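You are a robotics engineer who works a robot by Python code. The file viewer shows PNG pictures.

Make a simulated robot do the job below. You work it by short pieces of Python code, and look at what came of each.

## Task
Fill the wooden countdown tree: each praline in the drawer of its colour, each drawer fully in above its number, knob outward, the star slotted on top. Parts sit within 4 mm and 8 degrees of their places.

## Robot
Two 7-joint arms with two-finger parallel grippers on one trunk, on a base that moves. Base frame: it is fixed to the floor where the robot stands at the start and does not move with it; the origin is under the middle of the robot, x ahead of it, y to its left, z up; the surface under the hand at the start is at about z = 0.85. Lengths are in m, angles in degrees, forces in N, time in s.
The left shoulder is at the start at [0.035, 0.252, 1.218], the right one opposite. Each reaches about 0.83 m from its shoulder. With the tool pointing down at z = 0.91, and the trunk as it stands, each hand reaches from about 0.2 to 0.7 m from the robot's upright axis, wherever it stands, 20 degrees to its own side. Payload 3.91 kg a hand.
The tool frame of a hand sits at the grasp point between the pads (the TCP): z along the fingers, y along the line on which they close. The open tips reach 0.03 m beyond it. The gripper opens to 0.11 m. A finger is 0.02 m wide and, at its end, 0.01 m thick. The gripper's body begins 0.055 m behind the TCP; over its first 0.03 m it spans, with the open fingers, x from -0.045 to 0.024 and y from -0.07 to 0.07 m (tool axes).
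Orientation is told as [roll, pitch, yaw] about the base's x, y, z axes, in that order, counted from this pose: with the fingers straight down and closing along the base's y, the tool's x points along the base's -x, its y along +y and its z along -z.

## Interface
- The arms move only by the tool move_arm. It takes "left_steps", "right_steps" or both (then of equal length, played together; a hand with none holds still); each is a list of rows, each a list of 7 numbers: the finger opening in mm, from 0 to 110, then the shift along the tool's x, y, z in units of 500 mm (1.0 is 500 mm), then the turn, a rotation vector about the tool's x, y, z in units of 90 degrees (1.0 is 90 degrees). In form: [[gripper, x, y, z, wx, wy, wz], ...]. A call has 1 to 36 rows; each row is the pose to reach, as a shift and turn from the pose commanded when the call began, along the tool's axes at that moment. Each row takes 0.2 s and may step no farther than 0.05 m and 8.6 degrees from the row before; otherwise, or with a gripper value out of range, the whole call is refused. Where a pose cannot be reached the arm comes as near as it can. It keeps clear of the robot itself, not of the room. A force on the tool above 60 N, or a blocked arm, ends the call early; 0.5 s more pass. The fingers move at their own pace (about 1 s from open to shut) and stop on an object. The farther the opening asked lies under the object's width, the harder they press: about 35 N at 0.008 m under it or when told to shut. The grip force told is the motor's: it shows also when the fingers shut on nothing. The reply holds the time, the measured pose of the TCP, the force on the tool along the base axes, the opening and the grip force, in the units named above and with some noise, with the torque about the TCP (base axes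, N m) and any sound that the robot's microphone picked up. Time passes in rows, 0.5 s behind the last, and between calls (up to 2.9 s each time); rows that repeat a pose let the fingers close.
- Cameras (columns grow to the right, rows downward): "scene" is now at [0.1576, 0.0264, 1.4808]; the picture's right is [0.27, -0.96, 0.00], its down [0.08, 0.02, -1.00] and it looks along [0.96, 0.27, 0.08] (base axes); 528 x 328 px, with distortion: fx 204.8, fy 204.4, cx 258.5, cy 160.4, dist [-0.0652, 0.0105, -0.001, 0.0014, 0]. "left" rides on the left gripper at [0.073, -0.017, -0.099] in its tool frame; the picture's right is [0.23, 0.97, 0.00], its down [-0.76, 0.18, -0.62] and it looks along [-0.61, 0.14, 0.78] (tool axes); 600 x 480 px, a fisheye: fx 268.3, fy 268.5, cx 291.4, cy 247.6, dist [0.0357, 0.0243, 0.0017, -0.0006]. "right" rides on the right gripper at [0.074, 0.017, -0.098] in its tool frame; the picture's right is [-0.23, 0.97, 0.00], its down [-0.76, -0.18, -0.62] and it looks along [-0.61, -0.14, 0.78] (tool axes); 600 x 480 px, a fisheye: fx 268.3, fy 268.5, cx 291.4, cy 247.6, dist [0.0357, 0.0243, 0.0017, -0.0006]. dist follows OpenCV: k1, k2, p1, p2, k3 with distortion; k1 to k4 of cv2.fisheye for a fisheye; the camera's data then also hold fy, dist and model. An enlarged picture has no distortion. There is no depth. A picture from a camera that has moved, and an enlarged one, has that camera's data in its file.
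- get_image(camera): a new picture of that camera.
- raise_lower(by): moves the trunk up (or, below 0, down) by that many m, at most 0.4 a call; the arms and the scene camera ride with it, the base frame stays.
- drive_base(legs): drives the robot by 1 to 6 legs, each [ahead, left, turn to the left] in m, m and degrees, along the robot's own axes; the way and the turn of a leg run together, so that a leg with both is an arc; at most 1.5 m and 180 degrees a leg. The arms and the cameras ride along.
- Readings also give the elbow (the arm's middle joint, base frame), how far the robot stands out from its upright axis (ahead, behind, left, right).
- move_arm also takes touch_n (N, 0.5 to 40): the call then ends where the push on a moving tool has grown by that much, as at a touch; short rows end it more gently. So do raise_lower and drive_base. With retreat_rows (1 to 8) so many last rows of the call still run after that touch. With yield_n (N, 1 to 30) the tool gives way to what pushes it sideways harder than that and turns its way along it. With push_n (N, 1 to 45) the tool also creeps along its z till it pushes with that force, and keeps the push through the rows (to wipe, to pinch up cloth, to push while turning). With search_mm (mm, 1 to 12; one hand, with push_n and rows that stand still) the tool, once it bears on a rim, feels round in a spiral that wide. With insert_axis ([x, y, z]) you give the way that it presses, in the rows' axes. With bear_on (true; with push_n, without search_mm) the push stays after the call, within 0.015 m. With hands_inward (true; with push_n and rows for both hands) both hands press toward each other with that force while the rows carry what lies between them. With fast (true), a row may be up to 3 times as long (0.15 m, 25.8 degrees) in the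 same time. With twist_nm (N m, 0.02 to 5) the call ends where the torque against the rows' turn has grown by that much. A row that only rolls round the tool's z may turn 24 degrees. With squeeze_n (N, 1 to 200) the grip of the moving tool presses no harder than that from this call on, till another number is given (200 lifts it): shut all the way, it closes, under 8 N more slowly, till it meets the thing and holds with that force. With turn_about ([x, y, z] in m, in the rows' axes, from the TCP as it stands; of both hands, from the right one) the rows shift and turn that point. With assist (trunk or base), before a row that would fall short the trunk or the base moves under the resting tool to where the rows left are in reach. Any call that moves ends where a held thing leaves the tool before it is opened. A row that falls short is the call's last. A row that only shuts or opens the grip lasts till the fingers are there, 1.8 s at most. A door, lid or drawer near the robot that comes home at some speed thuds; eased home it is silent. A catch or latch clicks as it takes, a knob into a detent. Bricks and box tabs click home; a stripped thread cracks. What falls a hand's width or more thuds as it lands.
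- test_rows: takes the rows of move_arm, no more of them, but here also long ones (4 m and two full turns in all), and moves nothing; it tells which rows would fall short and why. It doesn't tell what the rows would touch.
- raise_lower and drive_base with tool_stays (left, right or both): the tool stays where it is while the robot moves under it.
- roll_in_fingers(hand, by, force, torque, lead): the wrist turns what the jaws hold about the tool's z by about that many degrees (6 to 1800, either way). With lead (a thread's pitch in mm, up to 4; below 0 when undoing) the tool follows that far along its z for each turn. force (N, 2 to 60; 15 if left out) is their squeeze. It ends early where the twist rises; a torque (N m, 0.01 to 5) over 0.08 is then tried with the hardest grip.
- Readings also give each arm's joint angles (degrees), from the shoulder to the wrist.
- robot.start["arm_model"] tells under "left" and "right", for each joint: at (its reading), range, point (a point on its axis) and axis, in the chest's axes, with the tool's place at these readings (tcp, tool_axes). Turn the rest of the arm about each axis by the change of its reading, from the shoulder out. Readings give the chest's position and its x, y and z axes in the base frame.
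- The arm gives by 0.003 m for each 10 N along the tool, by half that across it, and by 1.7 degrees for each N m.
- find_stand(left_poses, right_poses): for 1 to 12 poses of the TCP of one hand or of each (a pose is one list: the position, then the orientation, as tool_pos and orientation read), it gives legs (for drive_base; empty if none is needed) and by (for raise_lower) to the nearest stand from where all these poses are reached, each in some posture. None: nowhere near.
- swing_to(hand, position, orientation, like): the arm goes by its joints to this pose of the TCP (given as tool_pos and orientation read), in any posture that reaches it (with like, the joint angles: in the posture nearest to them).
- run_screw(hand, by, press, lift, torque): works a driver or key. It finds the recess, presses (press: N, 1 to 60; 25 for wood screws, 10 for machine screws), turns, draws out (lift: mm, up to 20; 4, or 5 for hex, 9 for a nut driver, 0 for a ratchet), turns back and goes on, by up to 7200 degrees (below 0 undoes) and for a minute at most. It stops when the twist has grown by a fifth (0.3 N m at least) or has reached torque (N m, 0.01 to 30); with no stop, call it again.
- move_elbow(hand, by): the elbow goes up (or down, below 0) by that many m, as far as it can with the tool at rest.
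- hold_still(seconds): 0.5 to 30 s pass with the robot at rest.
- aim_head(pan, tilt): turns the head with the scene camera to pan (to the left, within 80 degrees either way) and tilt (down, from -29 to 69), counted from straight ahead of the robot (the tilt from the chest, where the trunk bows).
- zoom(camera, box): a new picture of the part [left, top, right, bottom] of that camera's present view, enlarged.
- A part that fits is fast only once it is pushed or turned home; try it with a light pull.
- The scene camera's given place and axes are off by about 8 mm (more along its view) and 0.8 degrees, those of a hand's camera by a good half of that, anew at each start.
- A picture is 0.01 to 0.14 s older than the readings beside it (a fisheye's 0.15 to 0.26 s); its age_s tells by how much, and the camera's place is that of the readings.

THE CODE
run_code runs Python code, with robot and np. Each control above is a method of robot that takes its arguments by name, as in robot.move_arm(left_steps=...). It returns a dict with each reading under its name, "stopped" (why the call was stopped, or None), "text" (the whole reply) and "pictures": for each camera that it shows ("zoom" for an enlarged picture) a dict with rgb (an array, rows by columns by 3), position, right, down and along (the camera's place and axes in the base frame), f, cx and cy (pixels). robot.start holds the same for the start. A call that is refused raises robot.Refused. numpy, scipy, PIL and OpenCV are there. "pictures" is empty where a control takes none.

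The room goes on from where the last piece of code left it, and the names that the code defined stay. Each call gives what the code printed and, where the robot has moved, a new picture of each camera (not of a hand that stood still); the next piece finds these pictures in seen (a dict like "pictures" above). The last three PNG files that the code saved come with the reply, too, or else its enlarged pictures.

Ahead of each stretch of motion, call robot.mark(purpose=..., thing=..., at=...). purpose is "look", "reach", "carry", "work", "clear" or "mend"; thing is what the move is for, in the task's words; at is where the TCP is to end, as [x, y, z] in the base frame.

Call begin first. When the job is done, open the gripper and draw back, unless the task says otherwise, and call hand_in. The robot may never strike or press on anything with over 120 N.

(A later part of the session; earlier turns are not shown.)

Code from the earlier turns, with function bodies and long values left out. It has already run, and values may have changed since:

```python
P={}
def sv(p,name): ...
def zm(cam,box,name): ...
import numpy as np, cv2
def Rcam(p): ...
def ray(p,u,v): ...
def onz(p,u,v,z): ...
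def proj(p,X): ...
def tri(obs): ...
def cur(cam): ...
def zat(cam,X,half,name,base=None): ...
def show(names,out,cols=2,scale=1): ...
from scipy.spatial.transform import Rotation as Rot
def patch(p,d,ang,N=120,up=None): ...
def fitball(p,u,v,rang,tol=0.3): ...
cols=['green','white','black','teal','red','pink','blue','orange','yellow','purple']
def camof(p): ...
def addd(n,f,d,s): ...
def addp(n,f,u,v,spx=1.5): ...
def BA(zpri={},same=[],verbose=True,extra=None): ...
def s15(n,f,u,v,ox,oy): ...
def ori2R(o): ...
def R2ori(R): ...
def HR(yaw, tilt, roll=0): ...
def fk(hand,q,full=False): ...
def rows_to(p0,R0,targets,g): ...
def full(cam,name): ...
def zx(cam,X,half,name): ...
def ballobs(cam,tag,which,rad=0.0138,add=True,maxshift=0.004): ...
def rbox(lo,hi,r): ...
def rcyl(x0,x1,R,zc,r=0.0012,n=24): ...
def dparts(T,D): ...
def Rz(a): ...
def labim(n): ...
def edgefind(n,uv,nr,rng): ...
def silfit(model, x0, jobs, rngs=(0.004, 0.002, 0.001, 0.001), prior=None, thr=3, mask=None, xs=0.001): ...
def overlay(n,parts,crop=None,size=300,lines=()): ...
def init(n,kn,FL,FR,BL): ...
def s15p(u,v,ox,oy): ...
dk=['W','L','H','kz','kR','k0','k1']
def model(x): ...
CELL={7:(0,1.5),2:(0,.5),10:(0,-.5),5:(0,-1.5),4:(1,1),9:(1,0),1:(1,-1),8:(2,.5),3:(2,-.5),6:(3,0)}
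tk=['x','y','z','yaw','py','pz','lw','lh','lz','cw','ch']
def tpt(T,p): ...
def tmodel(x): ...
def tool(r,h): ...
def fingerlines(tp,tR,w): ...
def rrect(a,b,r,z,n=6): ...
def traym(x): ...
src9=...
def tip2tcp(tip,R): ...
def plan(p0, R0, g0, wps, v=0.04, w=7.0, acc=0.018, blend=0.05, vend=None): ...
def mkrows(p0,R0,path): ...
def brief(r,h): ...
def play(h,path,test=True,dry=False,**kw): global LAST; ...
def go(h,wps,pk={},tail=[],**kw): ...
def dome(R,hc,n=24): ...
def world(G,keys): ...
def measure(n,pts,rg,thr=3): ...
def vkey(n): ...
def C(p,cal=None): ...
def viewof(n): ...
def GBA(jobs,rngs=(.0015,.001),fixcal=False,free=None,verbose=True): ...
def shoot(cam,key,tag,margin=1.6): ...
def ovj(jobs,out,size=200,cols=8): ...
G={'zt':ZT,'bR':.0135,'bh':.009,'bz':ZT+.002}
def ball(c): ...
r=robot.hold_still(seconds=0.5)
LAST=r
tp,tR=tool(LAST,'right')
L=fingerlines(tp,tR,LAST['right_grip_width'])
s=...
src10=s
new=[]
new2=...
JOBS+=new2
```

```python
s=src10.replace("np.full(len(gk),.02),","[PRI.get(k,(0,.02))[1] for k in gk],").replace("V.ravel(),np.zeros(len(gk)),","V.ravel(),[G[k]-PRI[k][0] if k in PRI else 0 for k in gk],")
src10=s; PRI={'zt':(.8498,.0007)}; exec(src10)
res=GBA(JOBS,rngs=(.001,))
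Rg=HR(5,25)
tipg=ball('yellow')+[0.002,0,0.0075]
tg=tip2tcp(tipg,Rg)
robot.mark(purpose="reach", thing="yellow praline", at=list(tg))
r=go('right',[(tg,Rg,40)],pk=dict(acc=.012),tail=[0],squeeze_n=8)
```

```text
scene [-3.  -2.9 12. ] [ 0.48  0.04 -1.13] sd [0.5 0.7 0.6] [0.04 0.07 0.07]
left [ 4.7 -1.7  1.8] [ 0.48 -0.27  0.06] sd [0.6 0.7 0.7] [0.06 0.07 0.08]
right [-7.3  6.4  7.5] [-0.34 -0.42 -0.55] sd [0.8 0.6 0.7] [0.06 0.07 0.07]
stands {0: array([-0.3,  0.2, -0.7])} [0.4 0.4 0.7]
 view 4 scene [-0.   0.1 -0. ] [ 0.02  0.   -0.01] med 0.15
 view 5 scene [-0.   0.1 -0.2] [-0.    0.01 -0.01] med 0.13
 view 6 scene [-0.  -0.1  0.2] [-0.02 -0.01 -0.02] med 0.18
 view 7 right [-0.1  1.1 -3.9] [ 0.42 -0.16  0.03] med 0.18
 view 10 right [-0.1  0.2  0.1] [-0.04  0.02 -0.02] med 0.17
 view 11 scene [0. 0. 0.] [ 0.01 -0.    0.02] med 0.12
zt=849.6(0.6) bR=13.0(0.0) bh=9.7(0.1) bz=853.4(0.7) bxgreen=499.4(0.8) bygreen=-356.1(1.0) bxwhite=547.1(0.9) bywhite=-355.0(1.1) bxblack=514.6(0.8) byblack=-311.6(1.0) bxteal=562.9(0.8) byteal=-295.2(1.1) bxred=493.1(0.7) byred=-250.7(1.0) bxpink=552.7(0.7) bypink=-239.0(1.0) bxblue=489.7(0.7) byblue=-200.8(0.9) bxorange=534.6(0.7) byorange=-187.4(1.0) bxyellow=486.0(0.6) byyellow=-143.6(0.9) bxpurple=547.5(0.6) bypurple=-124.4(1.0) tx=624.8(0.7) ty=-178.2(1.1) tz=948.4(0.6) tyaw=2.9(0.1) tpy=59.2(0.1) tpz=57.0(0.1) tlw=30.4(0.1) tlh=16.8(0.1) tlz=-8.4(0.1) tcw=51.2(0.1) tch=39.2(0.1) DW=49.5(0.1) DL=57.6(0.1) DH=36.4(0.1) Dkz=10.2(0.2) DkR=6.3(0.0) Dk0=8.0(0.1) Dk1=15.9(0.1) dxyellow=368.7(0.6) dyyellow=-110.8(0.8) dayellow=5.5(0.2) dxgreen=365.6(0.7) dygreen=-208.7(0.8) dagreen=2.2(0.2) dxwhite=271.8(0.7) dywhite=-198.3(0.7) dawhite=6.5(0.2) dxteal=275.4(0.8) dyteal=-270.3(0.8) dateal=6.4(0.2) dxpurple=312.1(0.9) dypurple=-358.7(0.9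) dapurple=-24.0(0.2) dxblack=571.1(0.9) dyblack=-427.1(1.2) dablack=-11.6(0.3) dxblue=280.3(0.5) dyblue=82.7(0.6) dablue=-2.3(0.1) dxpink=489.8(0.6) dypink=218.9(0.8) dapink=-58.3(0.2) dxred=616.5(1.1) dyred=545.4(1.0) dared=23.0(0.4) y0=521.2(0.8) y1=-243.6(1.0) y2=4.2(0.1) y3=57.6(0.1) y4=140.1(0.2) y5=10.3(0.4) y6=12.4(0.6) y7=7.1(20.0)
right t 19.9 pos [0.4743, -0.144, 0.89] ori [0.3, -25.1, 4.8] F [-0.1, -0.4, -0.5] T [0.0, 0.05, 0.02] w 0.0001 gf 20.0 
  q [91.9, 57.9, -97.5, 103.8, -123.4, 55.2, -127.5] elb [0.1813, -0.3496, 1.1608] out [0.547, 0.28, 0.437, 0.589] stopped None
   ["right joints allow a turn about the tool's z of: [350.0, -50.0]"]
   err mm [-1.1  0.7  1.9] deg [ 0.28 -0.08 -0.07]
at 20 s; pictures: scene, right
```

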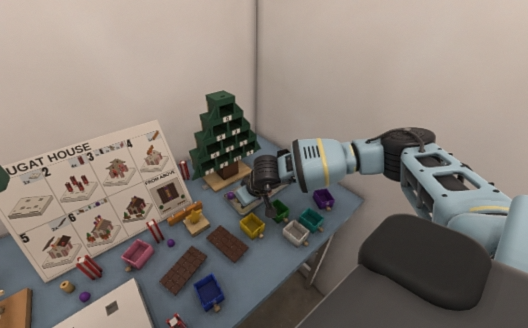

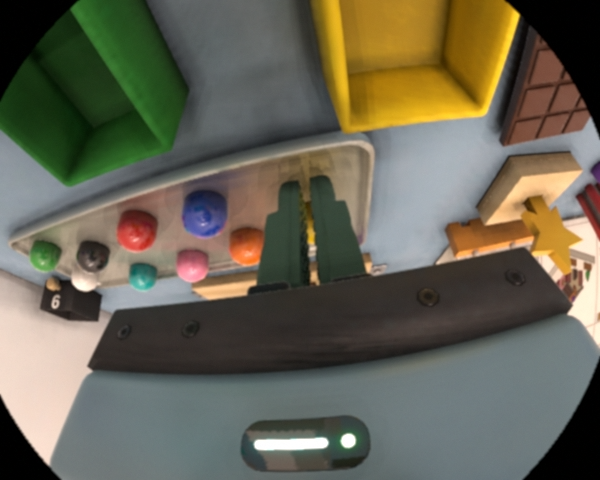

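```python
X=ball('yellow')+[0.02,0,0.012]
zx('right',X,45,'a1');zx('left',X,40,'a2');zx('scene',X,28,'a3')
tp,tR=tool(LAST,'right'); L=fingerlines(tp,tR,0.0001); b=world(G,['b:yellow'])['b:yellow']
show([overlay(n,[b],1.8,600,lines=L) for n in ('a1','a2','a3')],'o1',cols=3)
print(LAST['text'])
```

```text
time_s: 19.9
left_tool_pos: [0.3025, 0.2624, 1.3213]
left_orientation: [0.0, 0.0, 0.0]
left_ft_force: [0.4, 0.6, -0.3]
left_ft_torque: [0.03, 0.01, -0.02]
left_grip_width: 0.1098
left_grasp_force: 0.0
left_joint angles: [134.5, 24.8, -70.4, 99.3, -57.4, 114.0, -93.9]
left_elbow: [0.2588, 0.536, 1.372]
right_tool_pos: [0.4743, -0.144, 0.89]
right_orientation: [0.3, -25.1, 4.8]
right_ft_force: [-0.1, -0.4, -0.5]
right_ft_torque: [0.0, 0.05, 0.02]
right_grip_width: 0.0001
right_grasp_force: 20.0
right_joint angles: [91.9, 57.9, -97.5, 103.8, -123.4, 55.2, -127.5]
right_elbow: [0.1813, -0.3496, 1.1608]
right joints allow a turn about the tool's z of: [350.0, -50.0]
trunk travel left (down, up): [-0.473, 0.041]
robot x, y, heading: [-0.0518, 0.1715, 0.0]
stands out: [0.547, 0.28, 0.437, 0.589]
chest position: [-0.0336, 0.1696, 1.2225]
chest axes: [[0.9569, -0.0016, -0.2904], [0.0017, 1.0, 0.0], [0.2904, -0.0005, 0.9569]]
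head pan, tilt: [-38.0, 38.0]
at 20 s; pictures: o1.png
```

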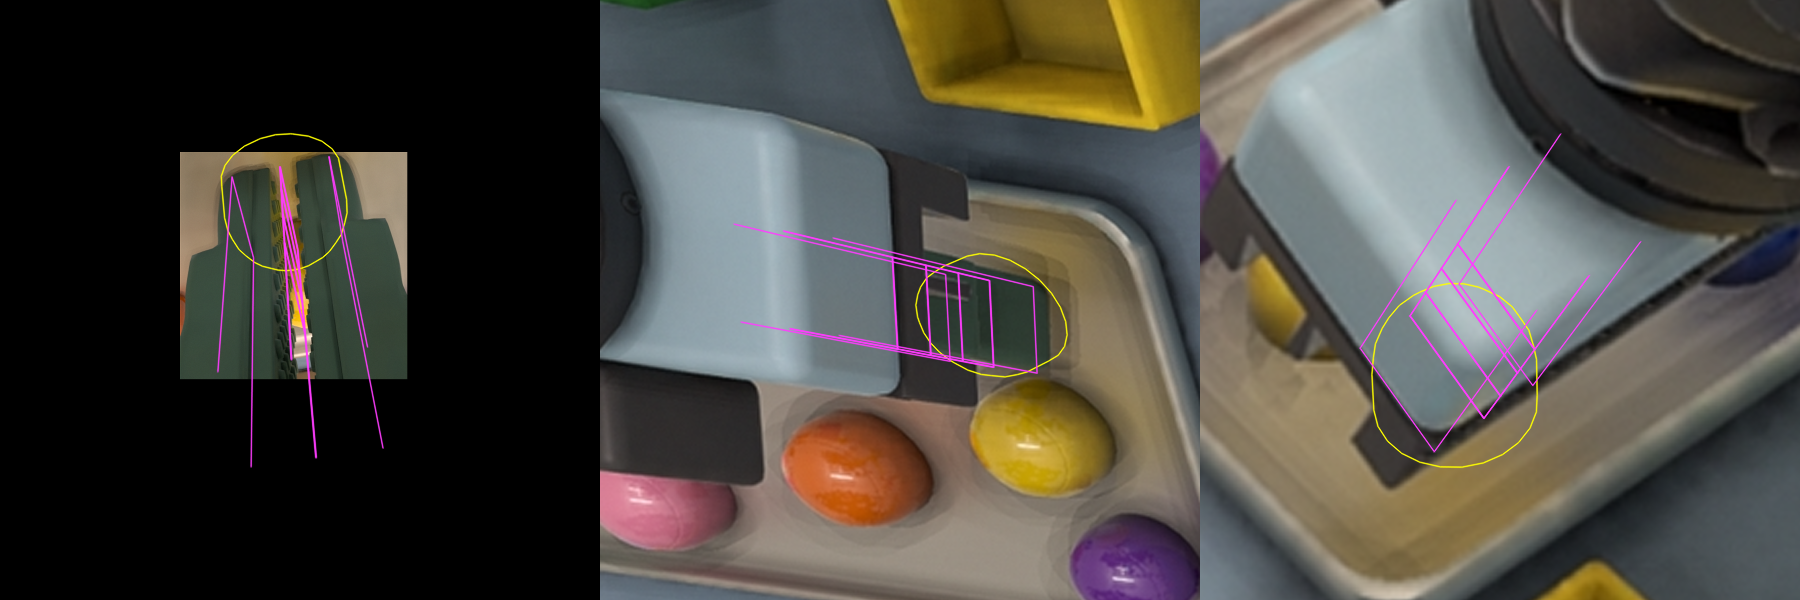

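```python
JOBS=[j for j in JOBS]
def freeze(c,kind):
    # keep old pictures of a thing that has moved under another name
    global JOBS
    t=c+'%d'%len(G)
    for a in (('bx','by') if kind=='b' else ('dx','dy','da')): G[a+t]=G[a+c]
    ks=('b',) if kind=='b' else ('d','k')
    JOBS=[(n,k.split(':')[0]+':'+t) if k in [s+':'+c for s in ks] else (n,k) for n,k in JOBS]
def refit(c,kind,pics,rngs=(.004,.002,.001)):
    ks=['bx'+c,'by'+c] if kind=='b' else ['dx'+c,'dy'+c,'da'+c]
    keys=[kind+':'+c]+(['k:'+c] if kind=='d' else [])
    def m(x):
        G2=dict(G);G2.update(zip(ks,x)); return world(G2,keys)
    x,e=silfit(m,[G[k] for k in ks],[(n,k) for n in pics for k in keys],rngs=rngs)
    print(c,'moved by',((x-[G[k] for k in ks])*1000).round(1),'->',x,'med',round(e,2)); G.update(zip(ks,x))
freeze('yellow','b')
G['bxyellow']+=0.028
n=shoot('left','b:yellow','l6')
refit('yellow','b',[n],rngs=(.006,.003,.001))
ovj([(n,'b:yellow')],'o1',size=400)
Rg=HR(5,12); tg=tip2tcp(ball('yellow')+[0.001,0,0.0033],Rg)
print(tg)
p0,R0=tool(LAST,'right')
path=[(p0+[0,0,.001],R0,36)]*1+[(p0+[0,0,.003],R0,36),(p0+[0.001,0,.005],R0,36)]+plan(p0+[0.001,0,.005],R0,36,[(tg+[-.006,0,.008],Rg,36),(tg,Rg,36)],v=.015,w=4,acc=.008)
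play('right',path,dry=True)
```

```text
yellow moved by [1.7 3.9] -> [ 0.5157 -0.1397] med 0.21
[ 0.5105 -0.1402  0.8861]
9 every row is in reach
at 20 s; pictures: scene, o1.png
```

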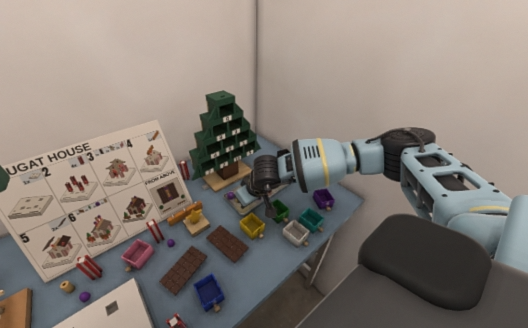

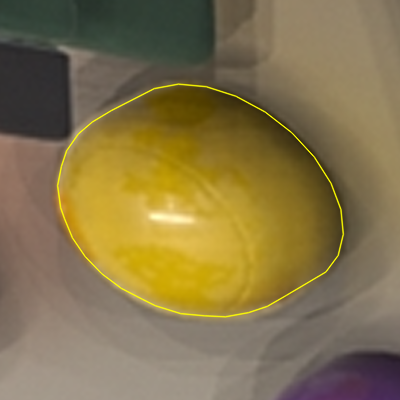

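```python
robot.mark(purpose="mend", thing="yellow praline", at=list(tg))
path=[(p0,R0,36)]+plan(p0,R0,36,[(tg+[-.012,0,.009],Rot.from_matrix([R0,Rg]).mean(weights=[.35,.65]).as_matrix(),36),(tg,Rg,36)],v=.015,w=4,acc=.008)
r=play('right',path)
tp,tR=tool(LAST,'right'); print('tip',tp+.03*tR[:,2],'floor',G['bz'])
X=ball('yellow')+[0,0,0.012]
zx('right',X,50,'a1');zx('left',X,40,'a2')
L=fingerlines(tp,tR,LAST['right_grip_width']); b=world(G,['b:yellow'])['b:yellow']
show([overlay(n,[b],1.1,700,lines=L) for n in ('a1','a2')],'o1',cols=3)
```

```text
right t 22.0 pos [0.5112, -0.1408, 0.8867] ori [-0.2, -12.1, 5.2] F [0.7, 0.1, -0.3] T [0.02, 0.0, 0.02] w 0.0363 gf 0.0 
  q [94.9, 47.0, -97.8, 85.2, -104.6, 63.4, -142.7] elb [0.2266, -0.3101, 1.1635] out [0.595, 0.28, 0.437, 0.547] stopped None
   ["right joints allow a turn about the tool's z of: [320.0, -30.0]"]
   err mm [ 0.7 -0.6  0.6] deg [-0.19 -0.12  0.16]
tip [ 0.5175 -0.1403  0.8574] floor 0.8534132608900873
at 22 s; pictures: scene, right, o1.png
```

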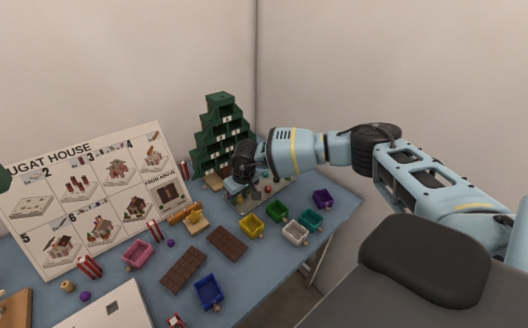

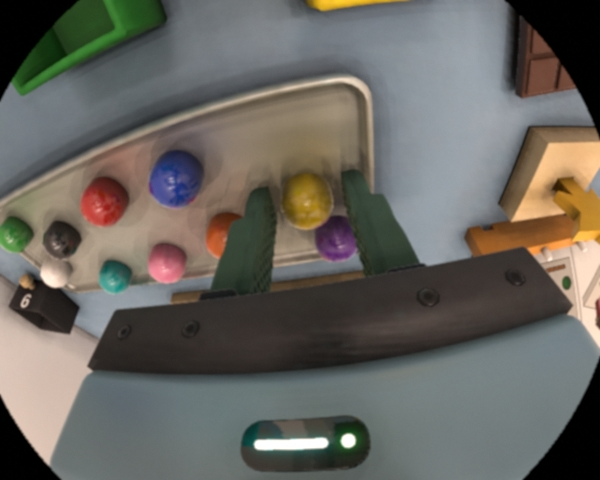

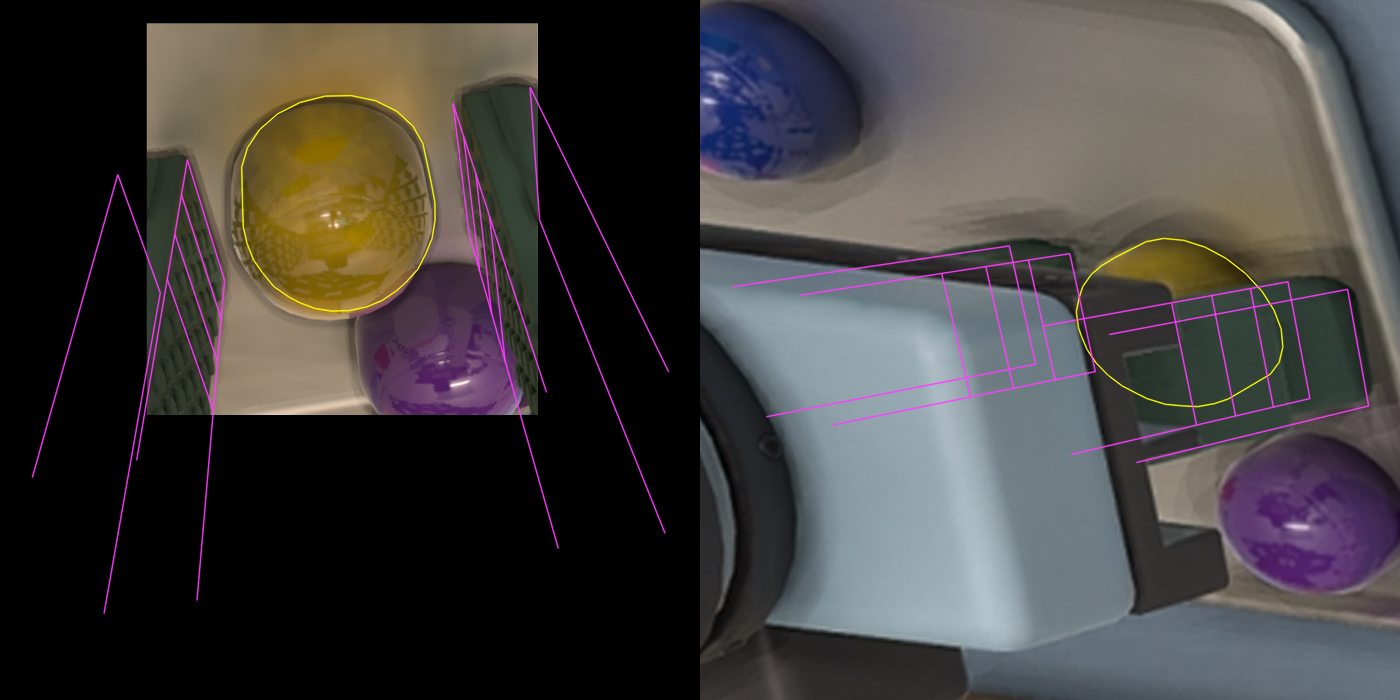

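```python
robot.mark(purpose="reach", thing="yellow praline", at=list(tp))
r=play('right',[(tp,tR,22)],squeeze_n=10)
tp,tR=tool(LAST,'right')
zx('right',X,50,'a1');zx('left',X,40,'a2')
L=fingerlines(tp,tR,LAST['right_grip_width'])
show([overlay(n,[b],1.1,600,lines=L) for n in ('a1','a2')],'o1',cols=3)
```

```text
right t 23.2 pos [0.5111, -0.1406, 0.8862] ori [-0.2, -12.2, 5.2] F [0.0, -0.2, 1.1] T [0.01, 0.01, 0.01] w 0.0262 gf 8.1 
  q [94.8, 47.0, -97.8, 85.2, -104.7, 63.3, -142.6] elb [0.2266, -0.3101, 1.1635] out [0.594, 0.28, 0.437, 0.547] stopped None
   ["right joints allow a turn about the tool's z of: [320.0, -30.0]"]
   err mm [-0.1  0.2 -0.5] deg [ 0.01 -0.1  -0.  ]
at 23 s; pictures: scene, right, o1.png
```

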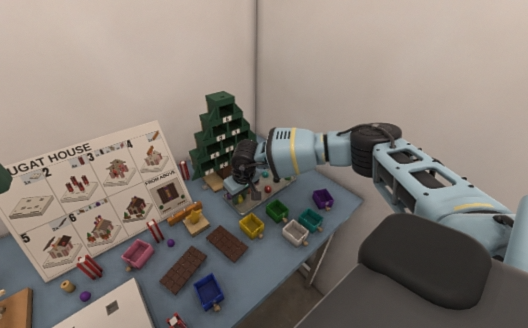

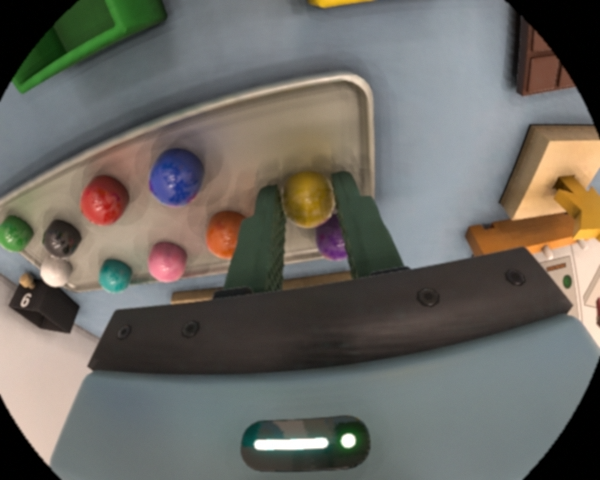

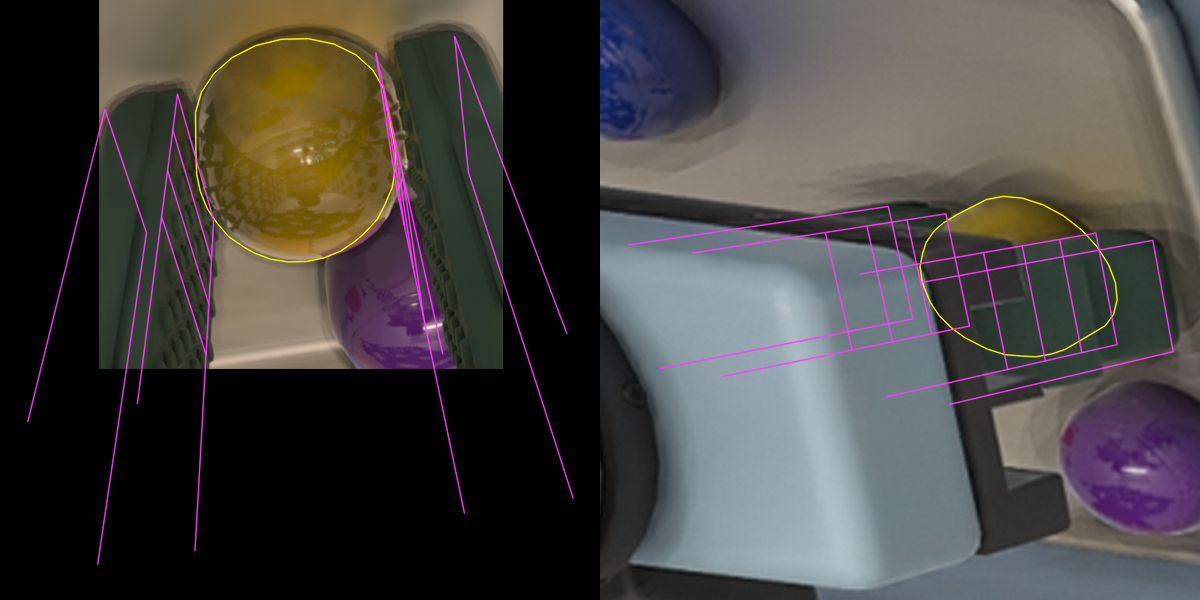

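```python
def dpose(c): return Rz(G['da'+c]*1000),np.array([G['dx'+c],G['dy'+c],G['zt']])
def dpt(c,p): R,t=dpose(c); return R@np.array(p,float)+t
hb=tR.T@(ball('yellow')-tp)   # praline's bottom middle in the tool frame
print(hb)
Rr=HR(5.5,12)
tg=dpt('yellow',[G['DL']/2,0,0])-Rr@hb; tg[2]=G['zt']+G['DH']+0.0038+0.03*np.cos(np.radians(12))
robot.mark(purpose="carry", thing="yellow praline", at=list(tg))
r=go('right',[(tp+[-.005,0,.06],Rr,22,.035),(tg+[0.005,0,.025],Rr,22,.03),(tg,Rr,22)],pk=dict(v=.035,acc=.014))
tp,tR=tool(LAST,'right'); print('tip',tp+.03*tR[:,2],'rim',G['zt']+G['DH'])
new=[(shoot('right','d:yellow','r7',1.3),'d:yellow'),(shoot('left','d:yellow','l7'),'d:yellow'),(shoot('scene','d:yellow','s7'),'d:yellow')]
ovj(new,'o1',size=500)
```

```text
[0.0024 0.0006 0.033 ]
right t 25.2 pos [0.3951, -0.1095, 0.9197] ori [0.3, -12.0, 5.6] F [-0.3, -0.3, -1.1] T [0.01, -0.03, 0.0] w 0.0262 gf 8.0 
  q [97.3, 59.0, -99.4, 116.5, -112.4, 69.7, -123.5] elb [0.1787, -0.3531, 1.1818] out [0.477, 0.28, 0.437, 0.592] stopped None
   ["right joints allow a turn about the tool's z of: [300.0, -50.0]"]
   err mm [ 2.2 -0.4  0.5] deg [0.29 0.03 0.16]
tip [ 0.4013 -0.1087  0.8904] rim 0.8860205528235108
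at 25 s; pictures: scene, right, o1.png
```

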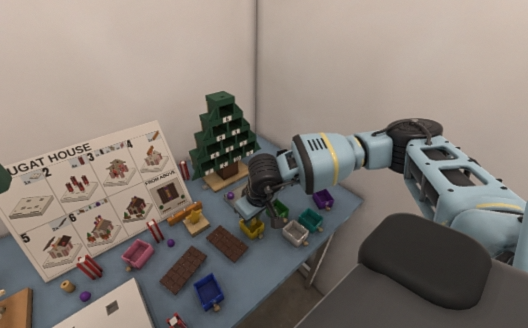

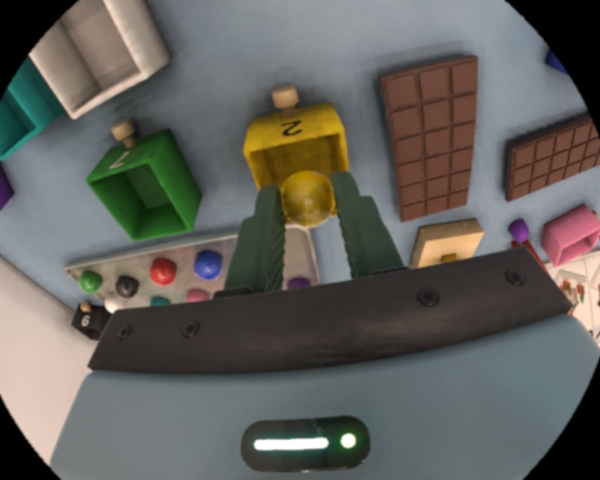

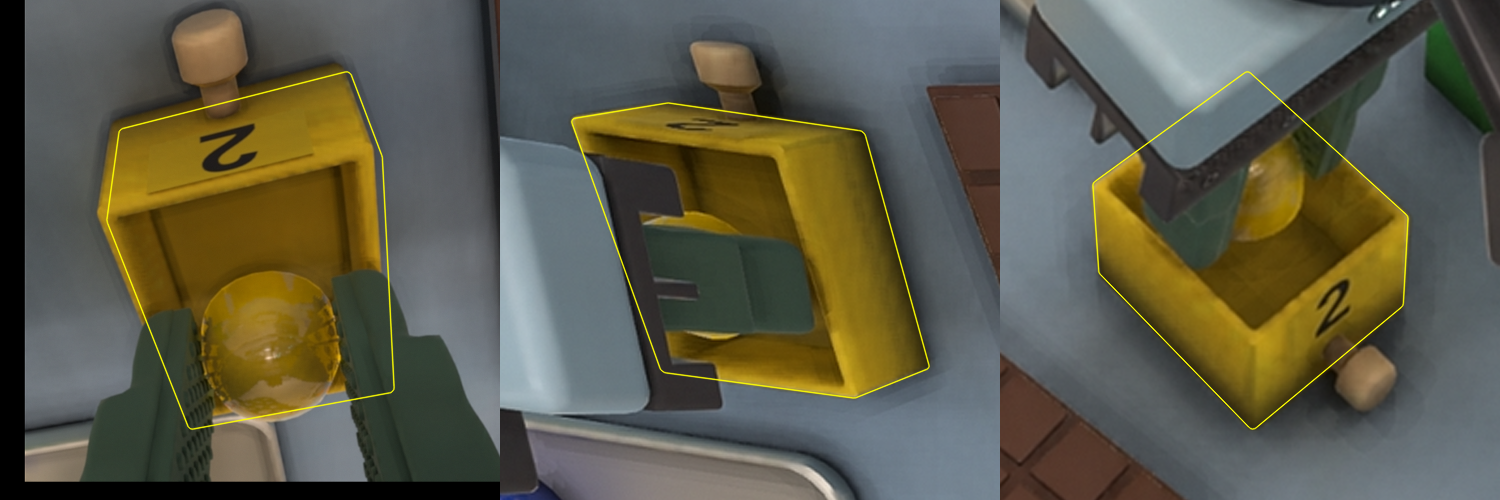

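```python
XG,ZG,TG=0.010,0.016,35
def dgrasp(c,tilt=TG,xg=XG,zg=ZG):
    R=HR(G['da'+c]*1000,tilt); return tip2tcp(dpt(c,[xg,0,zg]),R),R
robot.mark(purpose="carry", thing="yellow praline", at=list(tp))
r=play('right',[(tp,tR,62)])
tg,Rg=dgrasp('yellow')
robot.mark(purpose="reach", thing="yellow drawer", at=list(tg))
r=go('right',[(tg,Rg,62)],pk=dict(v=.03,w=7,acc=.016,vend=.004))
tp,tR=tool(LAST,'right')
new=[(shoot('right','d:yellow','r8',1.3),'d:yellow'),(shoot('left','d:yellow','l8'),'d:yellow'),(shoot('scene','d:yellow','s8'),'d:yellow')]
L=fingerlines(tp,tR,LAST['right_grip_width']); W=world(G,['d:yellow','k:yellow'])
show([overlay(n,list(W.values()),1.1,600,lines=L) for n,k in new],'o1',cols=3)
```

```text
right t 26.0 pos [0.3938, -0.1085, 0.9197] ori [0.3, -11.9, 5.6] F [0.6, -0.5, -0.3] T [-0.01, 0.05, 0.02] w 0.0622 gf 0.1 
  q [97.2, 59.0, -99.4, 116.5, -112.5, 69.7, -123.5] elb [0.1787, -0.3531, 1.1818] out [0.477, 0.28, 0.437, 0.592] stopped None
   ["right joints allow a turn about the tool's z of: [300.0, -50.0]"]
   err mm [-1.3  1.   0. ] deg [-0.01  0.1   0.  ]
right t 27.6 pos [0.362, -0.1112, 0.8899] ori [-0.3, -34.9, 5.8] F [0.5, 0.7, 0.1] T [-0.02, 0.04, -0.02] w 0.0622 gf 0.1 
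  q [84.3, 67.6, -102.1, 130.8, -155.3, 60.1, -101.6] elb [0.1258, -0.3815, 1.1548] out [0.44, 0.28, 0.437, 0.617] stopped None
   ["right joints allow a turn about the tool's z of: [340.0, -90.0]"]
   err mm [ 0.4  0.3 -0.3] deg [-0.25  0.08  0.11]
at 28 s; pictures: scene, right, o1.png
```

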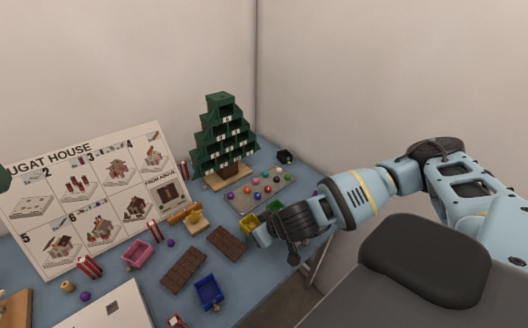

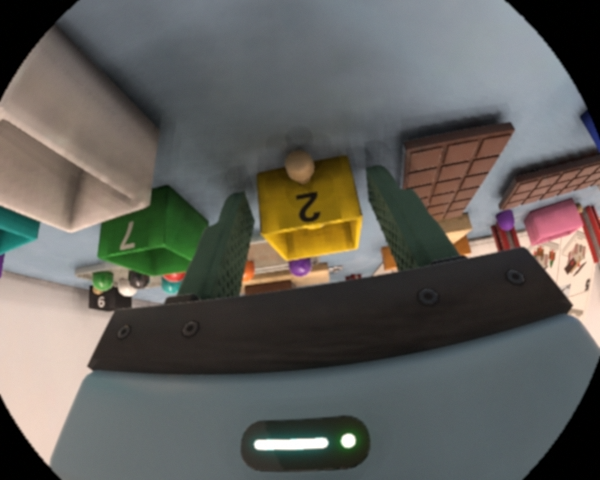

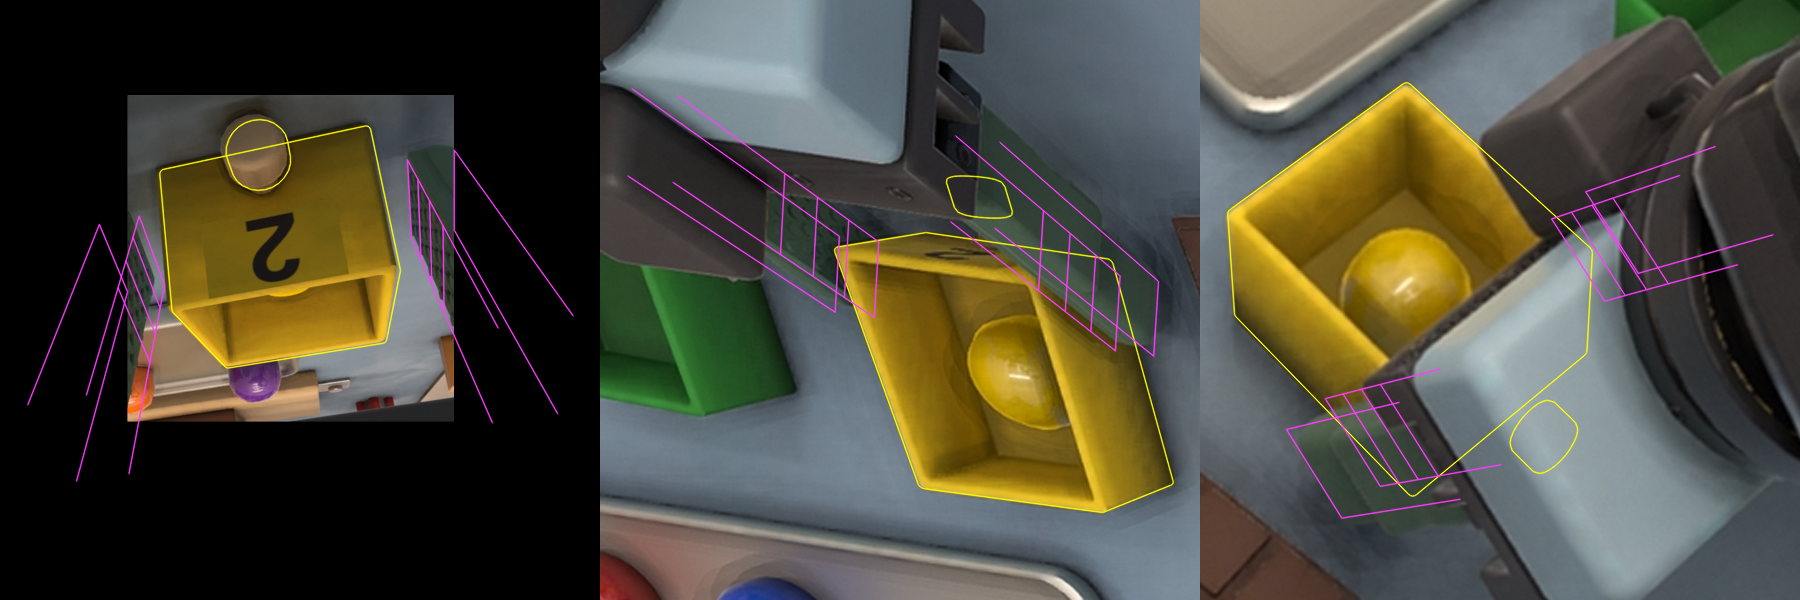

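```python
robot.mark(purpose="reach", thing="yellow drawer", at=list(tp))
r=play('right',[(tp,tR,42)],squeeze_n=20)
tp,tR=tool(LAST,'right')
new=[(shoot('right',k,'r9',1.3),k) for k in ['d:yellow','k:yellow','d:green','d:white','d:pink']]
ovj(new,'o1',size=360)
print(tp-tg, Rot.from_matrix(tR@Rg.T).as_rotvec(degrees=True))
```

```text
right t 28.9 pos [0.362, -0.1112, 0.8899] ori [-0.3, -35.0, 5.8] F [-0.4, 0.2, 0.1] T [0.01, -0.05, 0.0] w 0.0496 gf 20.4 
  q [84.2, 67.6, -102.1, 130.8, -155.4, 60.1, -101.6] elb [0.1258, -0.3815, 1.1548] out [0.44, 0.28, 0.437, 0.617] stopped None
   ["right joints allow a turn about the tool's z of: [340.0, -90.0]"]
   err mm [0. 0. 0.] deg [ 0.01 -0.1  -0.  ]
[ 0.0004  0.0003 -0.0003] [-0.2445 -0.0242  0.1071]
at 29 s; pictures: scene, right, o1.png
```

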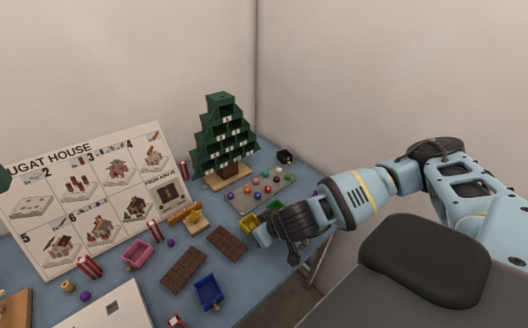

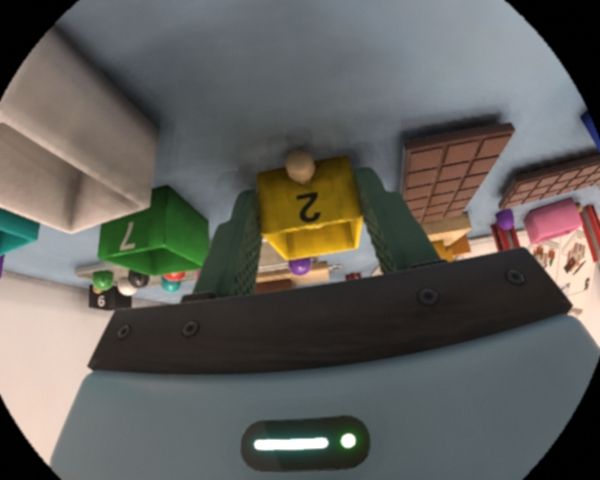

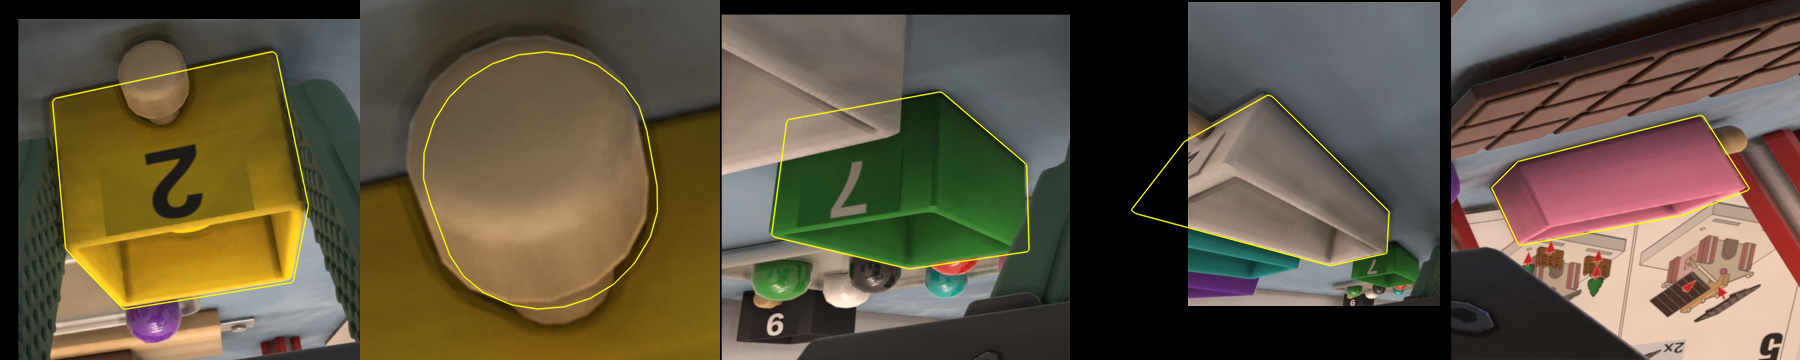

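```python
s=src9.replace("p0,R0=tool(LAST,h); rows=","p0,R0=CMD[h]; rows=").replace("p0,R0=tool(LAST,h); path=","p0,R0=CMD[h]; path=").replace("GR={'left':110,'right':110}\n","")
s=s.replace("GR[h]=path[-1][2]; brief(r,h)","GR[h]=path[-1][2]; brief(r,h); CMD[h]=(np.array(path[-1][0]),path[-1][1]) if not r['stopped'] else tool(r,h)")
src9=s; exec(src9)
CMD={h:tool(LAST,h) for h in('left','right')}
src11='''
def Ry(a): return Rot.from_euler('y',a,degrees=True).as_matrix()
def sethold(h,c):
    # drawer in the tool frame, square between the pads
    global HD
    tp,tR=tool(LAST,h); R,t=dpose(c); Rl=tR.T@R; tl=tR.T@(t-tp); ex=Rl[:,0].copy(); ex[1]=0; ex/=np.linalg.norm(ex); ey=np.array([0,np.sign(Rl[1,1]),0.])
    print('drawer in tool',tl,'off-square deg',np.degrees([Rl[1,0],Rl[1,2]]))
    tl[1]=0; HD=(np.stack([ex,ey,np.cross(ex,ey)],1),tl)
def TRd(): return {k:G['t'+k] for k in tk}
def cellpose(n,depth,dy=0,dz=0.0013):
    # pose of a drawer whose rear face is depth inside cell n
    r,c=CELL[n]; T=TRd(); return Rz(T['yaw']*1000), tpt(T,[depth-G['DL'],c*T['py']+dy,r*T['pz']+dz])
def toolfor(pose):
    R=pose[0]@HD[0].T; return pose[1]-R@HD[1],R
def heldpose(h='right',r=None):
    tp,tR=tool(r or LAST,h); return tR@HD[0],tp+tR@HD[1]
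def incell(n,pose):
    R,t=cellpose(n,0,0,0); rear=R.T@(pose[0]@[G['DL'],0,0]+pose[1]-t)-[G['DL'],0,0]
    return (rear*1000).round(2),Rot.from_matrix(R.T@pose[0]).as_rotvec(degrees=True).round(2)
def Dd(): return {k:G['D'+k] for k in dk}
'''
exec(src11)
sethold('right','yellow')
freeze('yellow','d')
st,Rs=toolfor(cellpose(2,-0.022,0,-0.010))
robot.mark(purpose="carry", thing="yellow drawer", at=list(toolfor(cellpose(2,0.035))[0]))
r=go('right',[(tp+[0.004,0,.07],tR,42,.045),(st+[-.03,0,-.004],Rs,42,.03),(st,Rs,42)],pk=dict(v=.035,acc=.012,vend=.003))
r=robot.hold_still(seconds=0.5); LAST=r; brief(r,'right'); print('err',(tool(r,'right')[0]-CMD['right'][0])*1000)
print(incell(2,heldpose()))
X=tpt(TRd(),[0,.5*G['tpy'],.02])
zx('right',X,70,'a1');zx('left',X,45,'a2');zx('scene',X,28,'a3')
W=list(tmodel([G['t'+k] for k in tk]).values())+dparts(heldpose(),Dd())
show([overlay(n,W) for n in ('a1','a2','a3')],'o1',cols=3)
```

```text
drawer in tool [ 0.0176 -0.0001  0.0369] off-square deg [-0.1071 -0.2457]
right t 31.4 pos [0.5358, -0.1534, 0.9783] ori [-0.3, -35.1, 3.0] F [0.2, -0.6, -1.0] T [-0.03, 0.06, 0.01] w 0.0496 gf 20.1 
  q [100.9, 57.1, -96.6, 100.6, -123.1, 54.9, -127.6] elb [0.1905, -0.3469, 1.1899] out [0.613, 0.28, 0.437, 0.586] stopped None
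   ["right joints allow a turn about the tool's z of: [350.0, -50.0]"]
   err mm [-1.3 -0.4 -0.4] deg [-0.24 -0.11 -0.07]
right t 31.9 pos [0.536, -0.1531, 0.9779] ori [-0.3, -35.1, 3.0] F [-0.2, -0.3, -0.4] T [-0.03, 0.03, 0.02] w 0.0496 gf 20.9 
  q [100.9, 57.0, -96.6, 100.5, -123.1, 54.9, -127.6] elb [0.1914, -0.3458, 1.1944] out [0.613, 0.28, 0.437, 0.586] stopped None
err [-1.0737 -0.1181 -0.7592]
(array([-23.01,  -0.32, -10.65]), array([-0.25, -0.1 , -0.07]))
at 32 s; pictures: scene, right, o1.png
```

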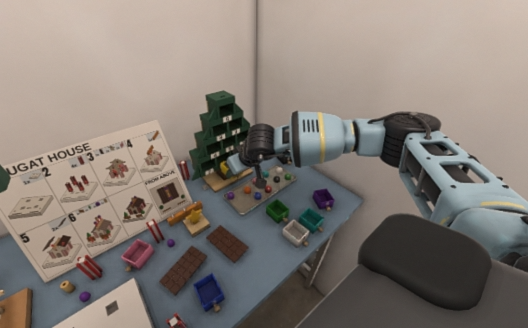

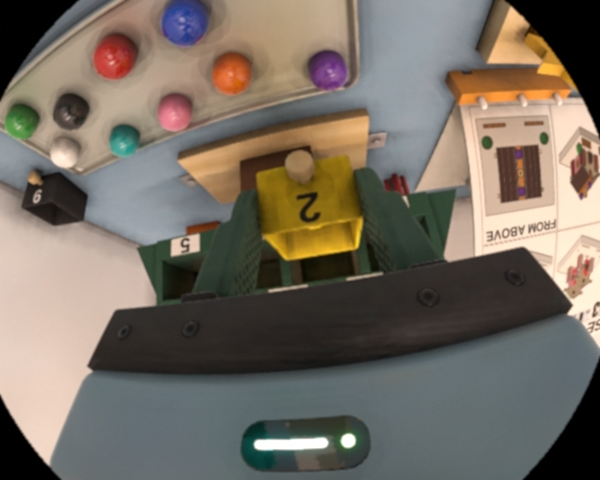

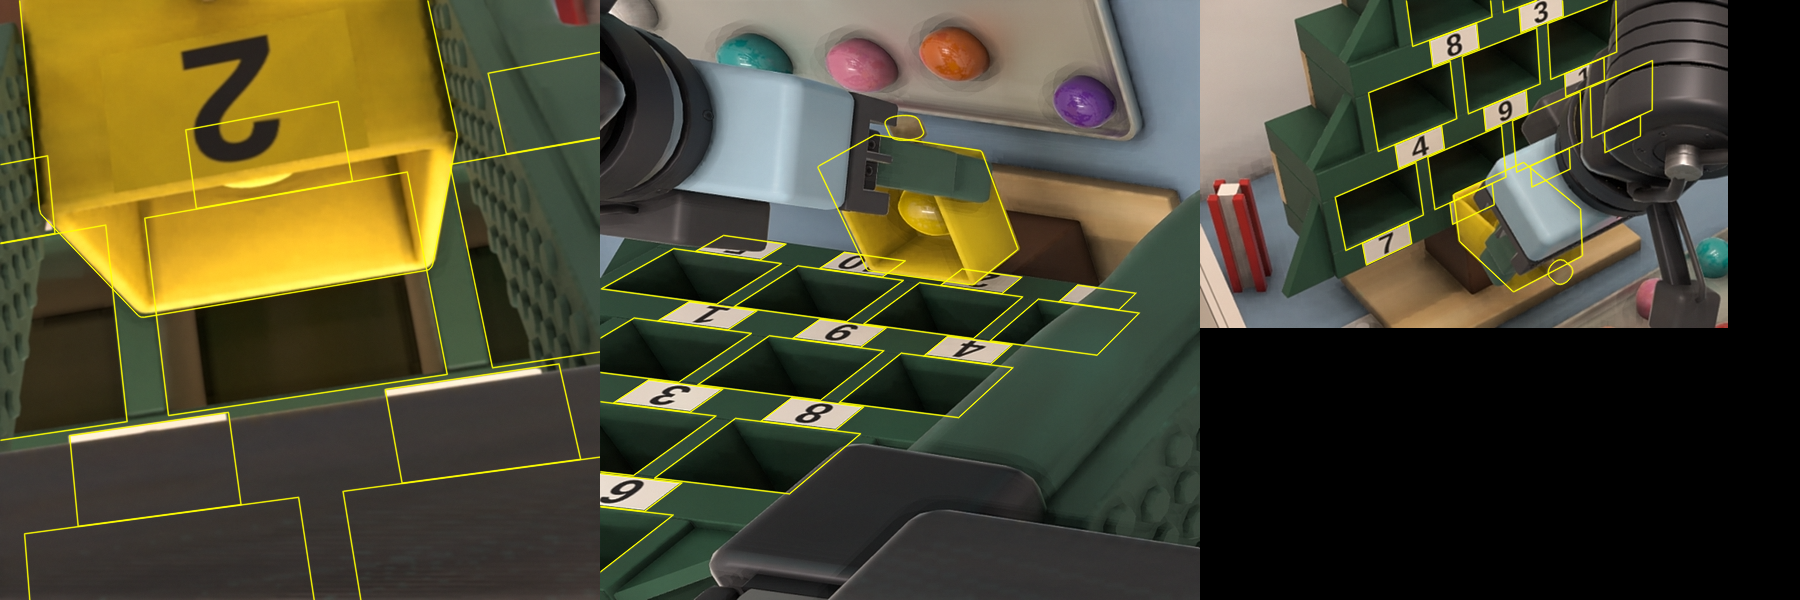

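```python
p=robot.zoom(camera='right',box=[160,185,245,270])['pictures']['zoom']; p['cam']='right'; P['or1']=p; viewof('or1')
src12='''
def linefit(n,A,B,rg=.0012,m=14,dirn=None):
    # signed offset (m) of the edge seen near segment A-B, along dirn
    q=C(n); A=np.array(A);B=np.array(B); t=np.linspace(0,1,m)[:,None]; X=A*(1-t)+B*t; u=proj(q,X); tg=u[-1]-u[0]; tg/=np.linalg.norm(tg); nr=np.array([tg[1],-tg[0]])
    k=((proj(q,X+np.array(dirn)*.001)-u)@nr)/.001
    off,gs,ok=edgefind(n,u,np.tile(nr,(m,1)),max(2,rg*abs(k).mean())); ok&=gs>1.5
    if ok.sum()<4: return np.nan
    return float(np.median((off/k)[ok]))
def relcheck(n,cell,h='right',zlo=.028):
    R,t=heldpose(h); D=Dd(); w=D['W']/2; f=lambda p:R@np.array(p)+t; ey=R[:,1]; ez=R[:,2]
    d=dict(topL=linefit(n,f([.02,w-.0003,D['H']-.0005]),f([.055,w-.0003,D['H']-.0005]),dirn=ey),topR=linefit(n,f([.02,-w+.0003,D['H']-.0005]),f([.055,-w+.0003,D['H']-.0005]),dirn=ey),
      frL=linefit(n,f([.001,w,.002]),f([.001,w,.015]),dirn=ey),frR=linefit(n,f([.001,-w,.002]),f([.001,-w,.015]),dirn=ey),
      rear=linefit(n,f([D['L']-.001,-.02,D['H']]),f([D['L']-.001,.02,D['H']]),dirn=ez),bot=linefit(n,f([.001,.01,0]),f([.001,.022,0]),dirn=ez))
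    T=TRd(); r,c=CELL[cell]; g=lambda y,z:tpt(T,[0,c*T['py']+y,r*T['pz']+z]); ey=Rz(T['yaw']*1000)[:,1]; cw=T['cw']/2
    e=dict(L=linefit(n,g(cw,zlo),g(cw,.037),dirn=ey),R=linefit(n,g(-cw,zlo),g(-cw,.037),dirn=ey),top=linefit(n,g(-.02,T['ch']),g(.02,T['ch']),dirn=[0,0,1]))
    print('drawer',{k:round(v*1000,2) for k,v in d.items()},'cell',{k:round(v*1000,2) for k,v in e.items()})
    return d,e
'''
exec(src12)
Rh,th=heldpose(); zx('right',Rh@[.02,0,.025]+th,80,'a1')
d,e=relcheck('a1',2)
W=[tmodel([G['t'+k] for k in tk])[k] for k in('C2','L4','L9')]+dparts(heldpose(),Dd())
show([overlay('a1',W,1.0,1000)],'o1')
show(['or1'],'o2')
for uv in ((190,310),(410,270)): print(ray(C('or1'),*uv))
```

```text
drawer {'topL': 0.29, 'topR': 0.25, 'frL': 0.05, 'frR': 0.01, 'rear': -0.36, 'bot': -0.15} cell {'L': -0.27, 'R': -0.17, 'top': -0.55}
(array([ 0.4252, -0.1509,  1.0178]), array([ 0.8028, -0.4634, -0.3751]))
(array([ 0.4252, -0.1509,  1.0178]), array([ 0.8466, -0.3541, -0.3973]))
at 32 s; pictures: o1.png, o2.png
```

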